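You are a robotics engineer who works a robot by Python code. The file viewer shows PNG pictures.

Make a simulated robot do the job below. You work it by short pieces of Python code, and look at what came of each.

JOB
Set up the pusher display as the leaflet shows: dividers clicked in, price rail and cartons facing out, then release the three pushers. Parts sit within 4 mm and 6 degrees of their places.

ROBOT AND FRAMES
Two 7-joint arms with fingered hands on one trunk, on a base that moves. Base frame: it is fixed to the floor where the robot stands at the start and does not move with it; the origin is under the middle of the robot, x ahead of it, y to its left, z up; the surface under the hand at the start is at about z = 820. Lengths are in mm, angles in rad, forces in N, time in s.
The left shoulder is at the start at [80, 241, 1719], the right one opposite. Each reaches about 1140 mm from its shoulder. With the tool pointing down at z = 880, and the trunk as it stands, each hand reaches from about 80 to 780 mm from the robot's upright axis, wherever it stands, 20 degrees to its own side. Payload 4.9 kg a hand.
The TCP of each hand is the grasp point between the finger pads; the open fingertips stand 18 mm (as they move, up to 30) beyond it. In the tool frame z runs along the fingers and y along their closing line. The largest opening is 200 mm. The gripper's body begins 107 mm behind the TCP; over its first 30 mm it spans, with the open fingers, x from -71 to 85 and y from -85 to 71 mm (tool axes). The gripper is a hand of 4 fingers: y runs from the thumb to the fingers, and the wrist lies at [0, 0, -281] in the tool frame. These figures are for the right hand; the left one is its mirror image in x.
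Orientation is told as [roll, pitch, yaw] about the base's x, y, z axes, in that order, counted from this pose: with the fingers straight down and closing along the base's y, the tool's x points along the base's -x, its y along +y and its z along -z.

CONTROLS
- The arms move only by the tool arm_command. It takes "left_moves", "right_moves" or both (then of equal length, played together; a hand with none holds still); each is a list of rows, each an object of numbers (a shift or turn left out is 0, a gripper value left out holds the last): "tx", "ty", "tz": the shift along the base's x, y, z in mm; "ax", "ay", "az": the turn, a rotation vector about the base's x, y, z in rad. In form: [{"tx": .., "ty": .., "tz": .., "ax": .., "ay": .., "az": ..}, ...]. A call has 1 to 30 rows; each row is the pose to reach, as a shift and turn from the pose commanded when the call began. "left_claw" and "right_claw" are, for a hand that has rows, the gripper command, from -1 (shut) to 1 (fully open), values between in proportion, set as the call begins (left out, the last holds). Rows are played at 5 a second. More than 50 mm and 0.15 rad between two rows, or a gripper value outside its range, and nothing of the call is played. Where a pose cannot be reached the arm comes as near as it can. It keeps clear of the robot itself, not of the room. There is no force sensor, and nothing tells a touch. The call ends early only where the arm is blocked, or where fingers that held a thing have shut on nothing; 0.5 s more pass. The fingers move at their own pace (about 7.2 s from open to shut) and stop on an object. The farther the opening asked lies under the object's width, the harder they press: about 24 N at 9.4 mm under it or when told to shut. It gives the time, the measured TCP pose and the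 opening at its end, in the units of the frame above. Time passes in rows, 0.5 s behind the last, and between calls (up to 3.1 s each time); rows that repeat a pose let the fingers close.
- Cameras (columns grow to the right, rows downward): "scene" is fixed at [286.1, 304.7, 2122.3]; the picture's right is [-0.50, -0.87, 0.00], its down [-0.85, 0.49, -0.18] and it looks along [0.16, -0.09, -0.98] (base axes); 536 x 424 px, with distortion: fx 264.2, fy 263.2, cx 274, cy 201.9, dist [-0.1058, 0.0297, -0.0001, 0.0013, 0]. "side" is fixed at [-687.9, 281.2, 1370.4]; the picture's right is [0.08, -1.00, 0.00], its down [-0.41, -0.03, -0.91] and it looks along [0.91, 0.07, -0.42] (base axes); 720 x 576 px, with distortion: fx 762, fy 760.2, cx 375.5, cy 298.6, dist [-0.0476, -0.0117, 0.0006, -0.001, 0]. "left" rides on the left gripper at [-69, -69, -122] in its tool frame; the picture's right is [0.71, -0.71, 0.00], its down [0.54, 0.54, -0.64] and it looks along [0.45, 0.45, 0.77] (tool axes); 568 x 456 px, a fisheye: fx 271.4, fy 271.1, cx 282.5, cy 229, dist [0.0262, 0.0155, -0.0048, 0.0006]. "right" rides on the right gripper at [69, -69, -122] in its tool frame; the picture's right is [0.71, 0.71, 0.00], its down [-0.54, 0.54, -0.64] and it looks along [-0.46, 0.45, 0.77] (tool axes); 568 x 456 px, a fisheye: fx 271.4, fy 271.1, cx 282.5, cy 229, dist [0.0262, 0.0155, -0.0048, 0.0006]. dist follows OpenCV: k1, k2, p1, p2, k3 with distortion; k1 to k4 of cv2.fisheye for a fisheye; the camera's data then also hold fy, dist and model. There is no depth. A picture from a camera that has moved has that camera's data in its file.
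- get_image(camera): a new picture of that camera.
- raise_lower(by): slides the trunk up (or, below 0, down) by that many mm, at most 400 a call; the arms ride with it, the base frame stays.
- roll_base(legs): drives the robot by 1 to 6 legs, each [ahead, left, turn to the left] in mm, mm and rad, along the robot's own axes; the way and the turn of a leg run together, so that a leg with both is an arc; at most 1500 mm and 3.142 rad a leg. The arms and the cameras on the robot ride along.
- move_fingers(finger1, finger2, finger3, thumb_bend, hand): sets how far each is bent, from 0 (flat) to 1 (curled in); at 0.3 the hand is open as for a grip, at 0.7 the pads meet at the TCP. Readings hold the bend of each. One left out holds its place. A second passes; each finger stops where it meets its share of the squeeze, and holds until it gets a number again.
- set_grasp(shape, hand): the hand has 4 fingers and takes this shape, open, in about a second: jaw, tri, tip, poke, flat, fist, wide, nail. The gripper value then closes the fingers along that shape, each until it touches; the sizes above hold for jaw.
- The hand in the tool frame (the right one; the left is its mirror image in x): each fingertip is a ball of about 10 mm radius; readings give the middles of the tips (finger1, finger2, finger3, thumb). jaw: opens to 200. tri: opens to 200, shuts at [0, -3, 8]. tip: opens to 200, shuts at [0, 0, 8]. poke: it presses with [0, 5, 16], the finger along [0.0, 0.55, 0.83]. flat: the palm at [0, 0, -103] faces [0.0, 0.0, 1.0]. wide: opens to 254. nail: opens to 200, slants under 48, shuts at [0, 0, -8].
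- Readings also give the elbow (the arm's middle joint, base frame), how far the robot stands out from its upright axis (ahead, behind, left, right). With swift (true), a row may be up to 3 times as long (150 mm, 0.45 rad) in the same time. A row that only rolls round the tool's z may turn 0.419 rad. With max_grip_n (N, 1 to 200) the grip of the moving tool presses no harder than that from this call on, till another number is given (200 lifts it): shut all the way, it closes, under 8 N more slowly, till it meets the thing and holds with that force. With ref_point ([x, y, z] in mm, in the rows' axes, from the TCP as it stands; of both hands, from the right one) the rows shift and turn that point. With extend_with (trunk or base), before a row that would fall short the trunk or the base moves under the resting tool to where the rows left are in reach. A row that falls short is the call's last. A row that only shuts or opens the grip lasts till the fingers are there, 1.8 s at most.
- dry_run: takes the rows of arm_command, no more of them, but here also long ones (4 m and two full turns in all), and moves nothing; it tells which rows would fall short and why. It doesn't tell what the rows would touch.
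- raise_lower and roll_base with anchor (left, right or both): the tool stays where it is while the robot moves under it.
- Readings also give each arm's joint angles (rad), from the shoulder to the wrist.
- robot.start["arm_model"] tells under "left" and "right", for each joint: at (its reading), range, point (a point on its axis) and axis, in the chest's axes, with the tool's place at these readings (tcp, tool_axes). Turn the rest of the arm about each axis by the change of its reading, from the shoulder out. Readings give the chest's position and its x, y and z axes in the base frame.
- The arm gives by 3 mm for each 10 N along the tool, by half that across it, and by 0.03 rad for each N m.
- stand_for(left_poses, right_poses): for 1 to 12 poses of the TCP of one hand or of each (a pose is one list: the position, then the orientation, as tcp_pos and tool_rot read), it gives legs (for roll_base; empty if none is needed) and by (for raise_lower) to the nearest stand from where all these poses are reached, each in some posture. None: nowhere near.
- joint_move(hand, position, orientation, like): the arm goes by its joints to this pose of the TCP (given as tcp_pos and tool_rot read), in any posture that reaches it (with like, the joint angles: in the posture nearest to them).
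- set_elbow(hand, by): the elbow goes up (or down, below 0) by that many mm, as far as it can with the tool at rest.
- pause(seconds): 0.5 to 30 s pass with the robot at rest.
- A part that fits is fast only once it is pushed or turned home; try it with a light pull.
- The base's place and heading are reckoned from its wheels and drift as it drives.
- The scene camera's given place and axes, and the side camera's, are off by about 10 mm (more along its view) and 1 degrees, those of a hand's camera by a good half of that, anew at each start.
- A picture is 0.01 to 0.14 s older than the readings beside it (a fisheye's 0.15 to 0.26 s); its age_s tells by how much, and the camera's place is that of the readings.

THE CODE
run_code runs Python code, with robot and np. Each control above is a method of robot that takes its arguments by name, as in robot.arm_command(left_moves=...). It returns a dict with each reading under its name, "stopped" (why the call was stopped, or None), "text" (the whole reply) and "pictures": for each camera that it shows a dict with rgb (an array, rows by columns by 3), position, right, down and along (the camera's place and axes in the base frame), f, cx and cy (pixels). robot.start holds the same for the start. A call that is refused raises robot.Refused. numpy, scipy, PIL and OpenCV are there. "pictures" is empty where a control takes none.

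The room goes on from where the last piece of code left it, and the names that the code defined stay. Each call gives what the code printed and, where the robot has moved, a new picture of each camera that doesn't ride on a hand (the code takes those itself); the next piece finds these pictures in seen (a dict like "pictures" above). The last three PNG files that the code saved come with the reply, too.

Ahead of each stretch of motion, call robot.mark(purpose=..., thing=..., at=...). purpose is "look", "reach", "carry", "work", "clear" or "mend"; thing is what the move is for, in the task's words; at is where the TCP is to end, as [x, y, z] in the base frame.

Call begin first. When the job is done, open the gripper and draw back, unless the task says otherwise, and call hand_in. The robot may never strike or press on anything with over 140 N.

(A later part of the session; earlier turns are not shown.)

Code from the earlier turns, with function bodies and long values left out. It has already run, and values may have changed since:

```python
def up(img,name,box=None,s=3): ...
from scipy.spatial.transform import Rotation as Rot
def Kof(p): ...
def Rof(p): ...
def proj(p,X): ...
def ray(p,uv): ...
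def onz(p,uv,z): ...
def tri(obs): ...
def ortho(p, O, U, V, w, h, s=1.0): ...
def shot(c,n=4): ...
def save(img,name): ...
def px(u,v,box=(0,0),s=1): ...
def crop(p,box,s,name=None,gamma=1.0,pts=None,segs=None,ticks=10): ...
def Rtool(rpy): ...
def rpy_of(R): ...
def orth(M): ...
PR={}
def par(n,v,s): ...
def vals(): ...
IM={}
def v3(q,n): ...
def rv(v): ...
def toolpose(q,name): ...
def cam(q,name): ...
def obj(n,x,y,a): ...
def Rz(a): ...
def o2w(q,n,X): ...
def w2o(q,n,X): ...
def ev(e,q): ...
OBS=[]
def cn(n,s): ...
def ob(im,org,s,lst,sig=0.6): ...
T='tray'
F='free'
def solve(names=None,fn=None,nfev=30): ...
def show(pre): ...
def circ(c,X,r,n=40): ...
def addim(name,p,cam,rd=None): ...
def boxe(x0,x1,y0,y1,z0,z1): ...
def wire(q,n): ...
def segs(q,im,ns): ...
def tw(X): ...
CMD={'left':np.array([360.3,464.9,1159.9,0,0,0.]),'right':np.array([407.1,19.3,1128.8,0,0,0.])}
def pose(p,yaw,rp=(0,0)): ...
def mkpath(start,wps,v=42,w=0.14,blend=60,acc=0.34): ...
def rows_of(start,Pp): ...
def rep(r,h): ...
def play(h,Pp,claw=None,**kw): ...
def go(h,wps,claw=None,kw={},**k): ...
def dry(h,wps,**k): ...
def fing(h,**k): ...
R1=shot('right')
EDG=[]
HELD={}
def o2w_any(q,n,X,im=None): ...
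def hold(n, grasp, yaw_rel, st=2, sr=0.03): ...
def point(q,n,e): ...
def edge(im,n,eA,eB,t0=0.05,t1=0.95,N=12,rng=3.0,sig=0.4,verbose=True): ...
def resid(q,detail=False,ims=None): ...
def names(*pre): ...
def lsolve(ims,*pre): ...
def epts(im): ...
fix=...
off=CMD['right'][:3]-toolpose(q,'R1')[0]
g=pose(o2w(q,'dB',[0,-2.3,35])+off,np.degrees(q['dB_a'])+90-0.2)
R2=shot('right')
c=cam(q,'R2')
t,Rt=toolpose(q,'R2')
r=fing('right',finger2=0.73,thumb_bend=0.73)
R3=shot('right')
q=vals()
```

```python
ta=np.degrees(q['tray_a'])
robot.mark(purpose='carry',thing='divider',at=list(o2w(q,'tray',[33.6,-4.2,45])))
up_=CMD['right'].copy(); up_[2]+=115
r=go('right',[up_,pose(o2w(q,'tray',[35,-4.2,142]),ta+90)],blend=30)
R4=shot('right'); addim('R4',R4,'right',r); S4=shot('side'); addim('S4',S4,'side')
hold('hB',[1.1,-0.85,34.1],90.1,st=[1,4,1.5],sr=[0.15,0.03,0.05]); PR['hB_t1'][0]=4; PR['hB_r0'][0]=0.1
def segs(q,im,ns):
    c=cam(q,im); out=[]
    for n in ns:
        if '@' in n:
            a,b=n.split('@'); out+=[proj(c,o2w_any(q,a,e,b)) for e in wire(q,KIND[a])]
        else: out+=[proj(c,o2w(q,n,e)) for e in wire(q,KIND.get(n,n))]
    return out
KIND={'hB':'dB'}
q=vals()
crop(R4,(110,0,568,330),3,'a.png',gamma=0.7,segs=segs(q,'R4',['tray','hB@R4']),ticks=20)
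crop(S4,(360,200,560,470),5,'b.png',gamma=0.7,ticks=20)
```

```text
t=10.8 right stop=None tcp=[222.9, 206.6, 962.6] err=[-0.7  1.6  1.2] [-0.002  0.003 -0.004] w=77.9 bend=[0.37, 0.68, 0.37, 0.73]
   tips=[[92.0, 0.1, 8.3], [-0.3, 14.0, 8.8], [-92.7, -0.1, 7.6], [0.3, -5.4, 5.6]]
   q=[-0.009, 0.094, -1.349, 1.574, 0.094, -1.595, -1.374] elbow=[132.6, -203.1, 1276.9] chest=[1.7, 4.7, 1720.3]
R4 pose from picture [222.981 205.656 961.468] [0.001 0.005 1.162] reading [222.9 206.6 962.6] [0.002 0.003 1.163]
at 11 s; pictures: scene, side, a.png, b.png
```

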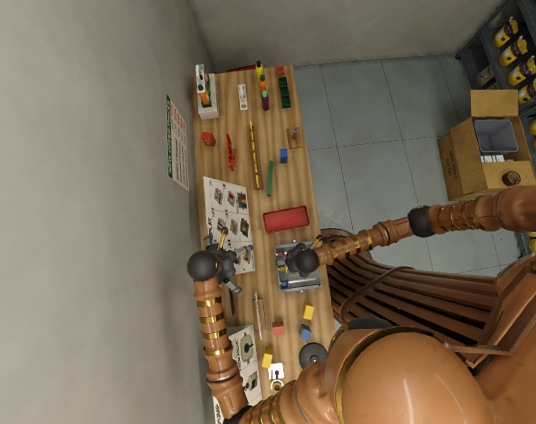

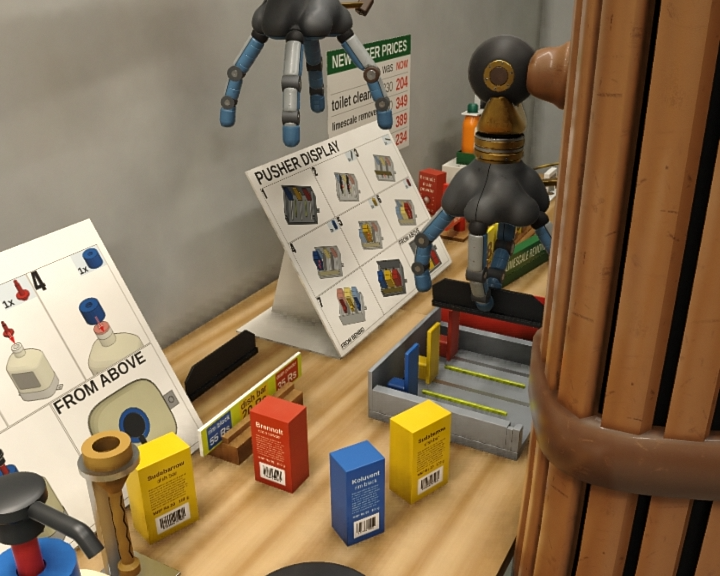

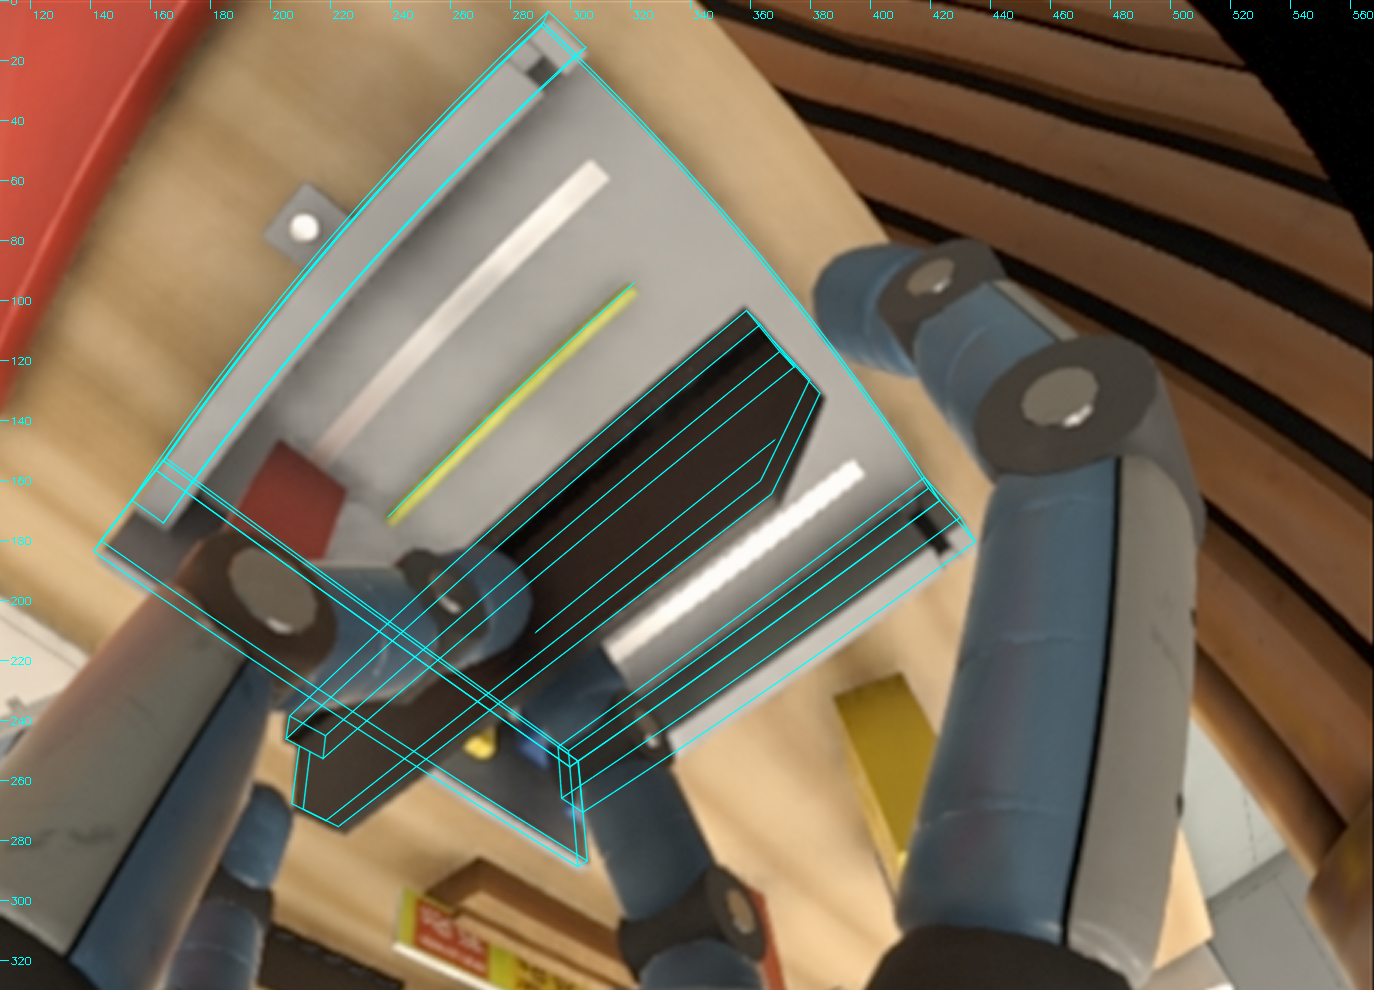

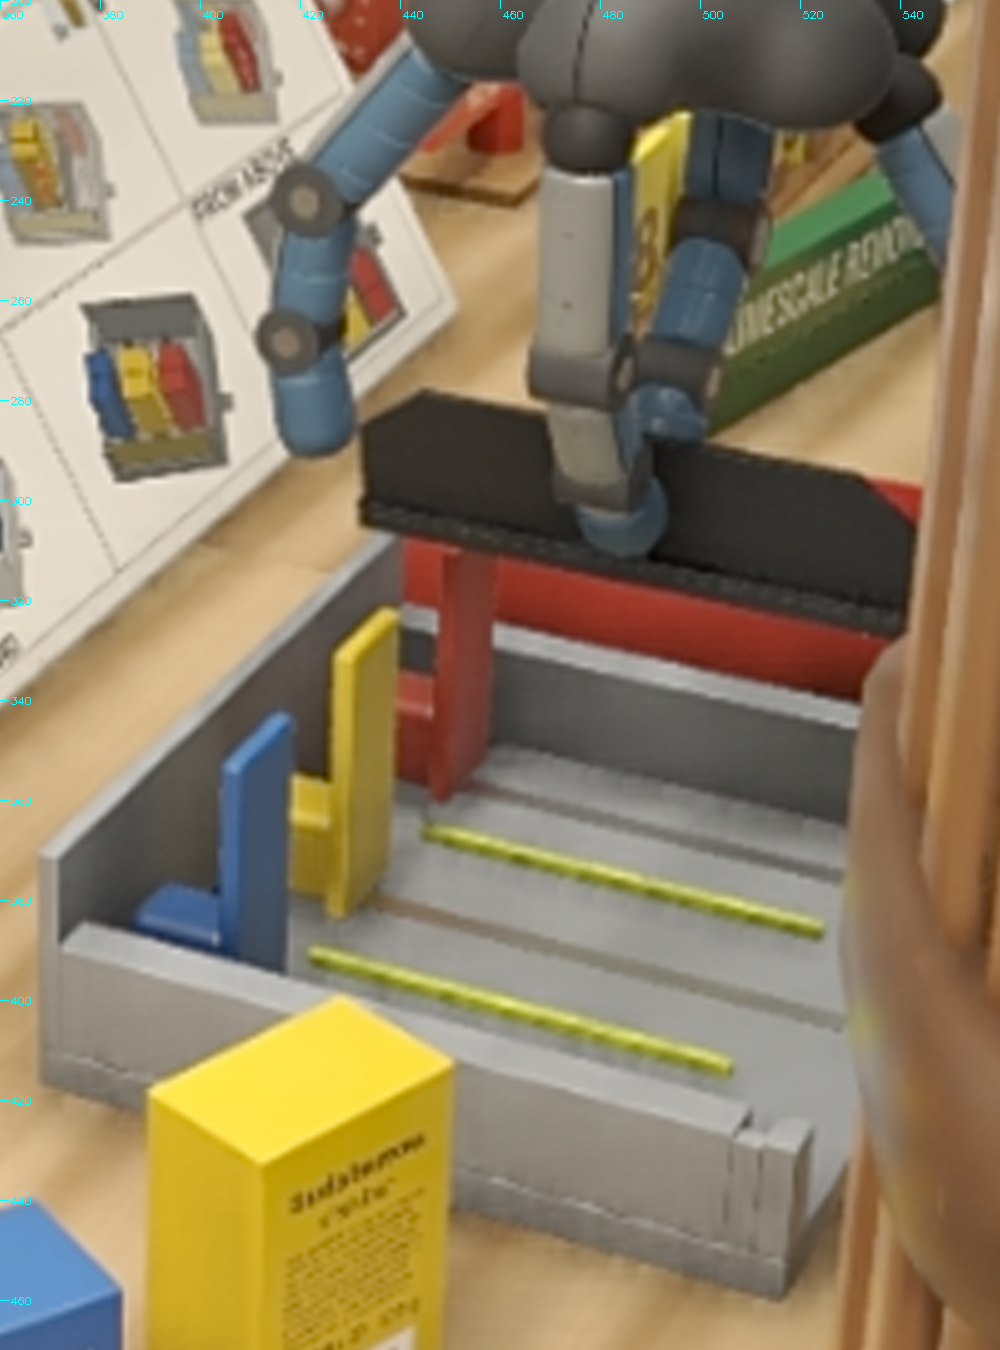

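```python
r=fing('right',finger1=0.05,finger3=0.05)
R5=shot('right'); addim('R5',R5,'right',r); S5=shot('side'); addim('S5',S5,'side')
crop(R5,(130,0,340,200),6,'a.png',gamma=0.8)
crop(R5,(190,90,480,330),5,'b.png',gamma=0.6)
crop(S5,(370,180,560,340),7,'c.png',gamma=0.55)
```

```text
t=12.0 right stop=None tcp=[222.7, 206.3, 962.1] err=[-0.9  1.3  0.7] [0.005 0.002 0.003] w=115.9 bend=[0.17, 0.67, 0.17, 0.71]
   tips=[[129.4, -0.2, -4.4], [0.1, 14.3, 8.8], [-130.5, 0.5, -4.7], [-0.4, -2.5, 5.8]]
   q=[0.01, 0.079, -1.353, 1.58, 0.079, -1.59, -1.398] elbow=[121.8, -201.1, 1277.6] chest=[1.6, 4.6, 1720.3]
R5 pose from picture [221.825 204.991 959.926] [ 0.003 -0.005  1.171] reading [222.7 206.3 962.1] [ 0.004 -0.004  1.17 ]
at 12 s; pictures: scene, side, a.png, b.png, c.png
```

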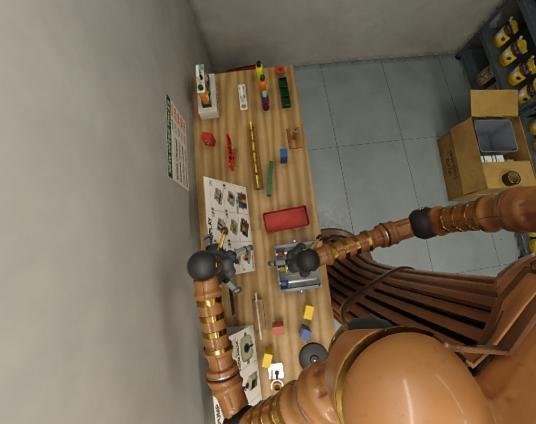

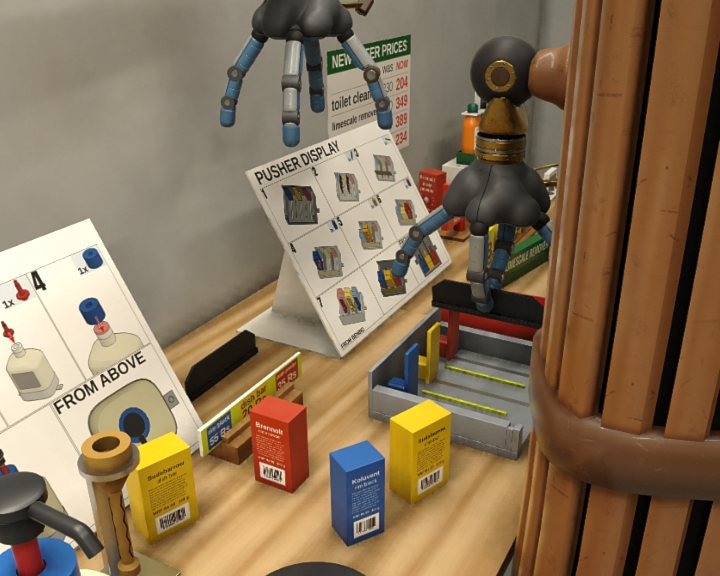

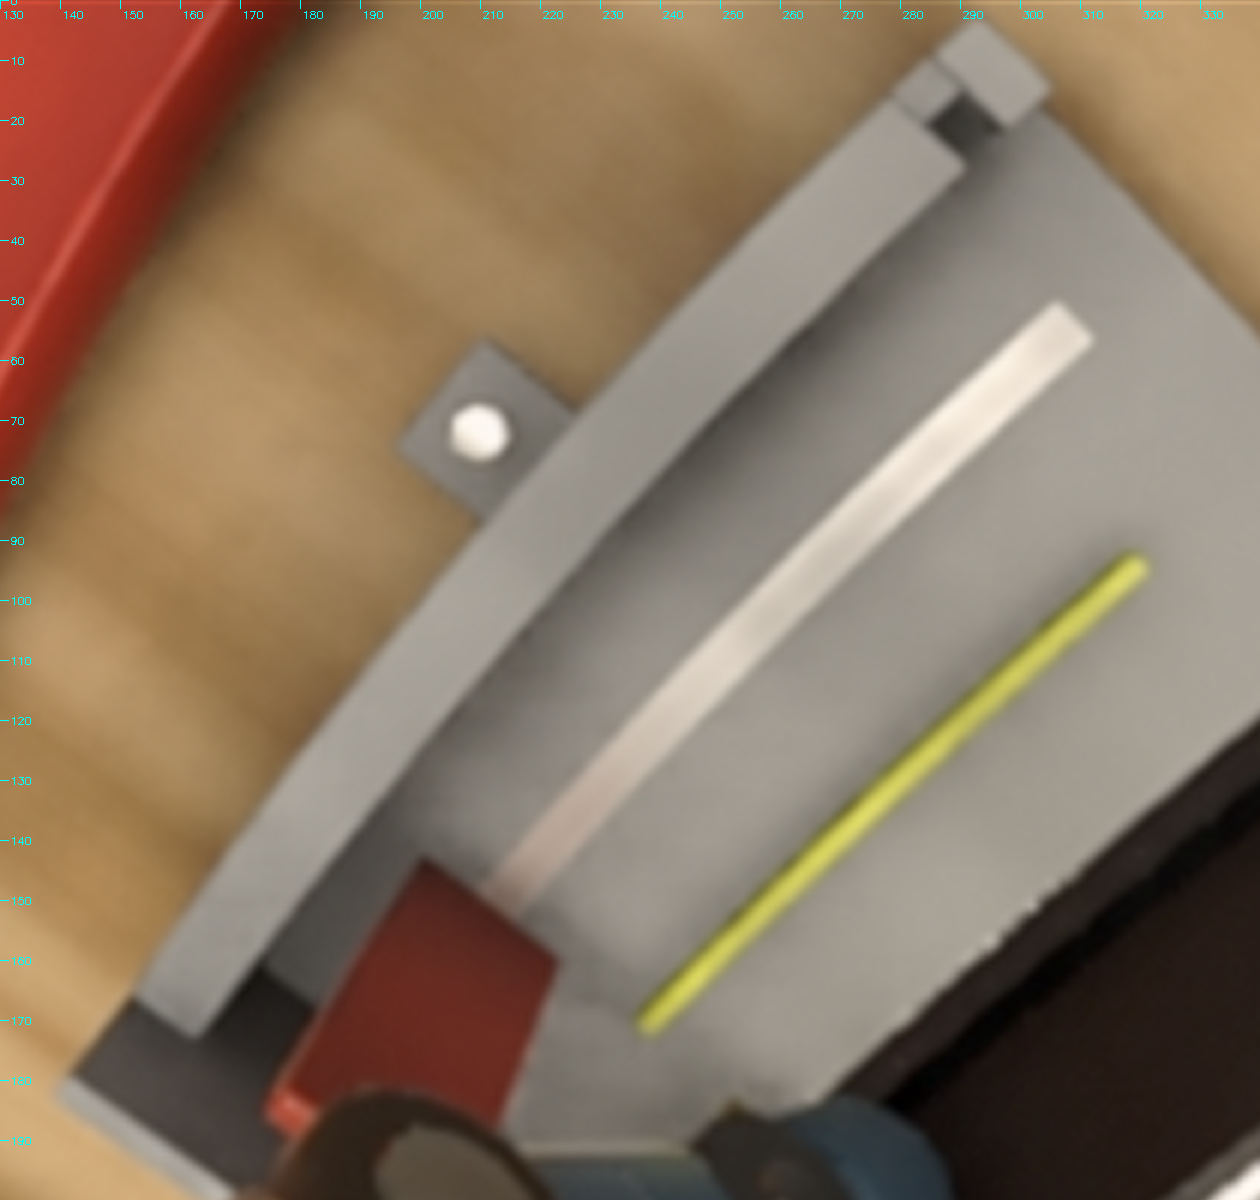

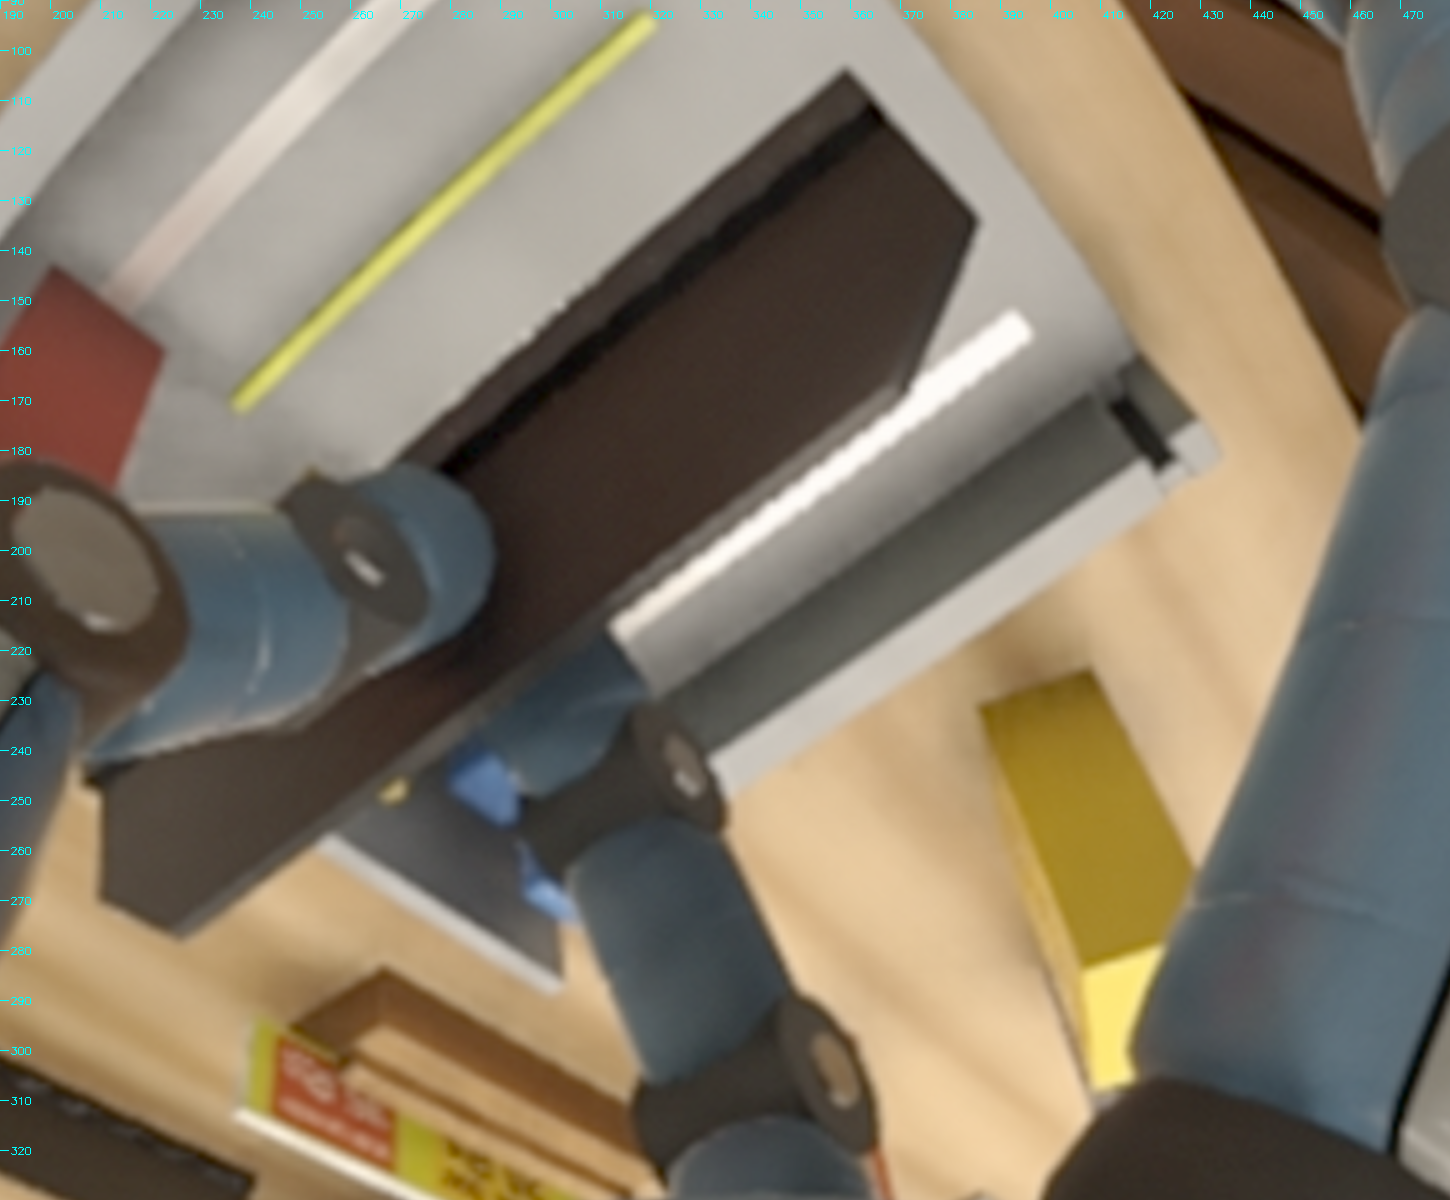

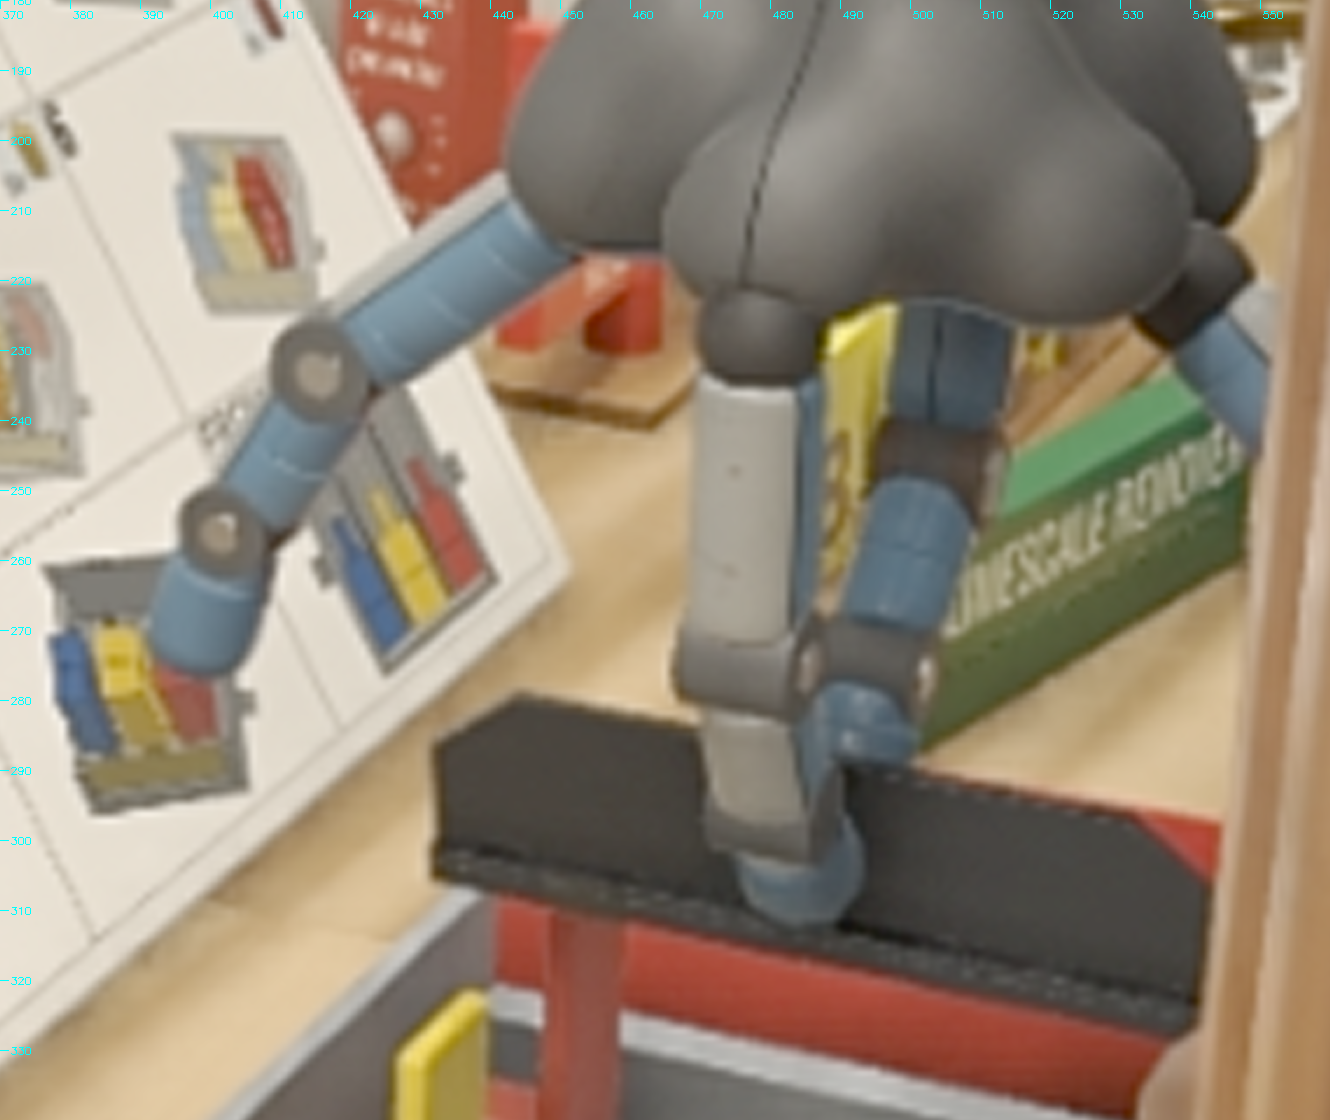

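```python
for k_,v,s_ in [('sy0',-92,5),('sy1',-86,5),('sx',104,3),('rr',2,1)]: par(k_,v,s_)
ob('R5',(130,0),6,[(T,'W,-D,hs',978,15),(T,'W-ts,-D,hs',1052,86),(T,'W-ts,sy0,hs',1008,130),(T,'W,sy0,hs',935,53),(T,'W-ts,sy1,hs',968,166),(T,'W,sy1,hs',892,94),(T,'sx,sy1,hs',928,123),(T,'rx2,ry0,rz',1143,561),(T,'rx2,ry1,rz',642,1031),(T,'W,D-tb,hs',133,994),(T,'W-ts,D-tb,hs',196,1042),(T,'W,D,hB',52,1095),(T,'W,D-tb,hB',69,1073),(F,'scrR',479,432)])
ob('R5',(190,90),5,[(T,'-W,-D,hs',1224,456),(T,'-W+ts,-D,hs',1200,420),(T,'-W+ts,-D,hb',1140,351),(T,'-W,D,hB',556,996),(T,'-W,D-tb,hB',567,984),('y1','-+0',1092,668),('y1','--0',977,708),('y1','--h',1084,969),('rail','rl,0,rz1',238,1114)])
H='hB@R5'
ob('R5',(190,90),5,[(H,'df,-dl,0',847,66),(H,'-dt,-dl,de',984,221),(H,'-dt,-dl+dc2,dh',908,397),(H,'-dt,dl-dc,dh',182,941),(H,'dt,dl,de',97,897),(H,'df,dl,dfh',78,777)])
ob('S5',(370,180),7,[(H,'0,dl-dc,dh',518,691),(H,'-dt,dl,de',432,745),(H,'-df,dl,0',430,879),(H,'dt,-dl+dc2,dh',1138,811)],.5)
ob('S4',(360,200),5,[('R4','-rb,j3s,zb',286,343),('R4','-rb2,j2s,zb2',307,201)],.4)
solve(); 
edge('R5',H,'df,-dl,0','df,dl,0',0.03,0.45); edge('R5',H,'-dt,-dl,dh','-dt,dl,dh',0.15,0.4,rng=2); edge('R5',H,'-dt,-dl,dh','-dt,dl,dh',0.76,0.87,N=4)
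edge('S5',H,'-df,-dl,0','-df,dl,0',0.08,0.85,rng=2); edge('S5',H,'dt,-dl,dh','dt,dl,dh',0.68,0.87,rng=2,N=6)
edge('R5',T,'rx2+rr,ry0,rz','rx2+rr,ry1,rz',rng=2); edge('R5',T,'rx2-rr,ry0,rz','rx2-rr,ry1,rz',rng=2)
par('rr2',2,1)
for x in('rx1','rx2'):
    edge('S0',T,f'{x},ry0,rz+rr2',f'{x},ry1,rz+rr2',rng=1.5); edge('S0',T,f'{x},ry0,rz-rr2',f'{x},ry1,rz-rr2',rng=1.5)
edge('R5',T,'-W,-D,hb','W,-D,hb',0.1,0.9); edge('R5',T,'-W+ts,-D,hs','-W+ts,D,hs',0.1,0.75);edge('R5',T,'-W+ts,-D,hb','-W+ts,D,hb',0.1,0.7)
print(solve()); resid(vals(),True); show(['right_','hB_','R5_','z0','tray_','dl','dh','df','dt','de','dfh','W','D','hb','hs','hB','ts','tb','rx1','rx2','ry0','ry1','rz','rr','rr2','sy0','sy1','sx','rl'])
def heldpose(q,n,im,ref='tray'):
    O=w2o(q,ref,o2w_any(q,n,[[0,0,0],[1,0,0],[0,1,0],[0,0,1]],im)); return O[0],(O[1:]-O[0]).T
def prheld(q,n,im):
    o,Rr=heldpose(q,n,im); print(n,'in tray',o.round(2),np.degrees(Rot.from_matrix(Rr).as_euler('xyz')).round(2))
q=vals(); prheld(q,'hB','R5')
```

```text
R5 hB@R5 df,-dl,0 | df,dl,0 12 [ 0.3  0.4  0.2  0.3  0.3  0.3  0.1 -0.  -0.3 -0.  -0.1 -0.1]
R5 hB@R5 -dt,-dl,dh | -dt,dl,dh 11 [-0.3 -0.4 -0.3 -0.4 -0.4 -0.4 -0.5 -0.4 -0.4 -0.4 -0.4]
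R5 hB@R5 -dt,-dl,dh | -dt,dl,dh 4 [-0.6 -0.7 -0.7 -0.6]
S5 hB@R5 -df,-dl,0 | -df,dl,0 12 [-0.1  0.   0.  -0.1  0.   0.   0.  -0.2  0.   0.  -0.3 -0.1]
S5 hB@R5 dt,-dl,dh | dt,dl,dh 6 [-0.3 -0.3 -0.3 -0.4 -0.5 -0.5]
R5 tray rx2+rr,ry0,rz | rx2+rr,ry1,rz 12 [-0.3 -0.2 -0.3 -0.3 -0.3 -0.2 -0.2 -0.2 -0.2 -0.3 -0.2 -0.3]
R5 tray rx2-rr,ry0,rz | rx2-rr,ry1,rz 12 [0.4 0.4 0.3 0.3 0.3 0.4 0.3 0.3 0.3 0.3 0.3 0.2]
S0 tray rx1,ry0,rz+rr2 | rx1,ry1,rz+rr2 5 [-1.3 -1.3 -1.3 -1.3 -1.3]
S0 tray rx1,ry0,rz-rr2 | rx1,ry1,rz-rr2 12 [1.2 1.3 1.2 1.2 1.3 1.2 1.2 1.3 1.3 1.2 1.3 1.1]
S0 tray rx2,ry0,rz+rr2 | rx2,ry1,rz+rr2 11 [-1.3 -1.3 -1.3 -1.3 -1.3 -1.3 -1.3 -1.3 -1.3 -1.3 -1.3]
S0 tray rx2,ry0,rz-rr2 | rx2,ry1,rz-rr2 12 [ 1.2  1.2  1.2  1.2  1.2  1.2  1.2  1.1  1.1  1.1  1.1 -1.2]
R5 tray -W,-D,hb | W,-D,hb 12 [ 0.9 -0.1 -0.2 -0.2  0.2 -0.  -0.1 -0.  -0.  -0.  -0.1  0.2]
R5 tray -W+ts,-D,hs | -W+ts,D,hs 11 [0.1 0.1 0.2 0.1 0.2 0.2 0.2 0.2 0.2 0.2 0.3]
R5 tray -W+ts,-D,hb | -W+ts,D,hb 12 [-0.   0.1  0.1  0.1 -0.   0.1  0.1  0.1 -0.   0.1 -0.   0.1]
77.01529819240108
C0 rms 0.33 []
L0 rms 0.32 []
R0 rms 0.34 []
R1 rms 0.37 []
R1 edges rms 0.18 []
R2 rms 0.31 []
R2 edges rms 0.18 []
R5 rms 0.28 []
R5 edges rms 0.14 []
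S0 rms 0.31 []
S0 edges rms 0.37 []
S4 rms 0.15 []
S5 rms 0.25 []
S5 edges rms 0.15 []
right_t0=3.4±0.3; right_r0=0.36°±0.10; right_t1=6.0±0.5; right_r1=-0.34°±0.10; right_t2=-5.1±0.5; right_r2=-0.47°±0.07; z0=819.6±0.7; tray_x=193.5±0.5; tray_y=222.6±0.5; tray_a=-23.13°±0.09; W=109.9±0.3; D=99.5±0.2; hb=11.0±0.6; hs=42.0±0.4; hB=68.5±0.4; tb=5.2±0.4; ts=13.4±0.3; rx1=-41.4±0.5; rx2=33.8±0.2; ry0=-63.0±0.4; ry1=55.3±0.5; rz=14.2±0.4; rl=102.8±0.5; dl=77.6±0.3; dh=43.6±0.4; de=28.5±0.4; df=6.1±0.3; dfh=7.3±0.6; dt=1.8±0.2; hB_t0=0.2±0.3; hB_r0=11.52°±0.45; hB_t1=6.8±0.3; hB_r1=0.28°±0.21; hB_t2=-0.8±0.7; hB_r2=-0.06°±0.18; R5_t0=-0.1±0.5; R5_r0=-0.03°±0.10; R5_t1=0.1±0.4; R5_r1=0.02°±0.10; R5_t2=-0.1±0.4; R5_r2=-0.00°±0.08; sy0=-91.9±0.4; sy1=-84.7±0.4; sx=103.9±0.5; rr=1.7±0.2; rr2=0.2±0.2
hB in tray [ 31.82  -3.69 108.52] [ -0.04 -11.32   0.13]
at 12 s; pictures: none, as the robot has not moved
```

```python
EDG[:]=[e for e in EDG if 'rr2' not in e[2]]
def aim(h,n,im,pos,yaw=0,cmd=None,ref='tray'):
    q=vals(); cmd=IM[im].get('cmd') if cmd is None else cmd
    O=o2w_any(q,n,[[0,0,0],[1,0,0],[0,1,0],[0,0,1]],im); o=O[0]; Ro=(O[1:]-o).T
    dR=Rz(q[ref+'_a']+np.radians(yaw))@Ro.T; t,Rt=toolpose(q,im)
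    tn=o2w(q,ref,pos)+dR@(t-o); e=rpy_of(dR@Rtool(cmd[3:])); e[2]+=2*np.pi*np.round((cmd[5]-e[2])/2/np.pi)
    return np.r_[cmd[:3]+tn-t,e]
IM['R5']['cmd']=CMD['right'].copy()
def snap(h,i,r,side=True):
    n=h[0].upper()+str(i); addim(n,shot(h),h,r); IM[n]['cmd']=CMD[h].copy()
    if side: addim('S'+str(i),shot('side'),'side')
    return IM[n]['p']
def rehold(new,old,st=1,sr=0.03):
    HELD[new]=HELD[old]; KIND[new]=KIND[old]
    for i in range(3): par(f'{new}_t{i}',PR[f'{old}_t{i}'][0],st); par(f'{new}_r{i}',PR[f'{old}_r{i}'][0],sr)
yc=(q['ry0']+q['ry1'])/2
tg=aim('right','hB','R5',[q['rx2'],yc,24]); mid=tg.copy(); mid[2]+=50
print(tg)
r=go('right',[mid,tg],v=28,blend=20)
p=snap('right',6,r); rehold('hB6','hB'); q=vals()
crop(p,(90,0,500,340),3.5,'a.png',gamma=0.6,segs=segs(q,'R6',['tray','hB6@R6']),ticks=20)
crop(p,(90,0,500,340),3.5,'b.png',gamma=0.6,ticks=20)
crop(IM['S6']['p'],(380,280,550,430),8,'c.png',gamma=0.6)
```

```text
[231.22  201.534 876.057   0.198  -0.      1.165]
t=13.5 right stop=None tcp=[231.8, 201.9, 876.2] err=[0.6 0.4 0.1] [ 0.    -0.001 -0.001] w=115.9 bend=[0.16, 0.67, 0.16, 0.71]
   tips=[[129.4, -0.2, -4.4], [0.1, 14.3, 8.8], [-130.5, 0.5, -4.7], [-0.4, -2.5, 5.8]]
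   q=[-0.031, 0.152, -1.278, 1.312, 0.351, -1.34, -1.506] elbow=[158.6, -199.0, 1278.7] chest=[2.0, 4.5, 1720.3]
R6 pose from picture [230.524 200.38  875.752] [ 0.2   -0.     1.163] reading [231.8 201.9 876.2] [ 0.197 -0.001  1.164]
at 14 s; pictures: scene, side, a.png, b.png, c.png
```

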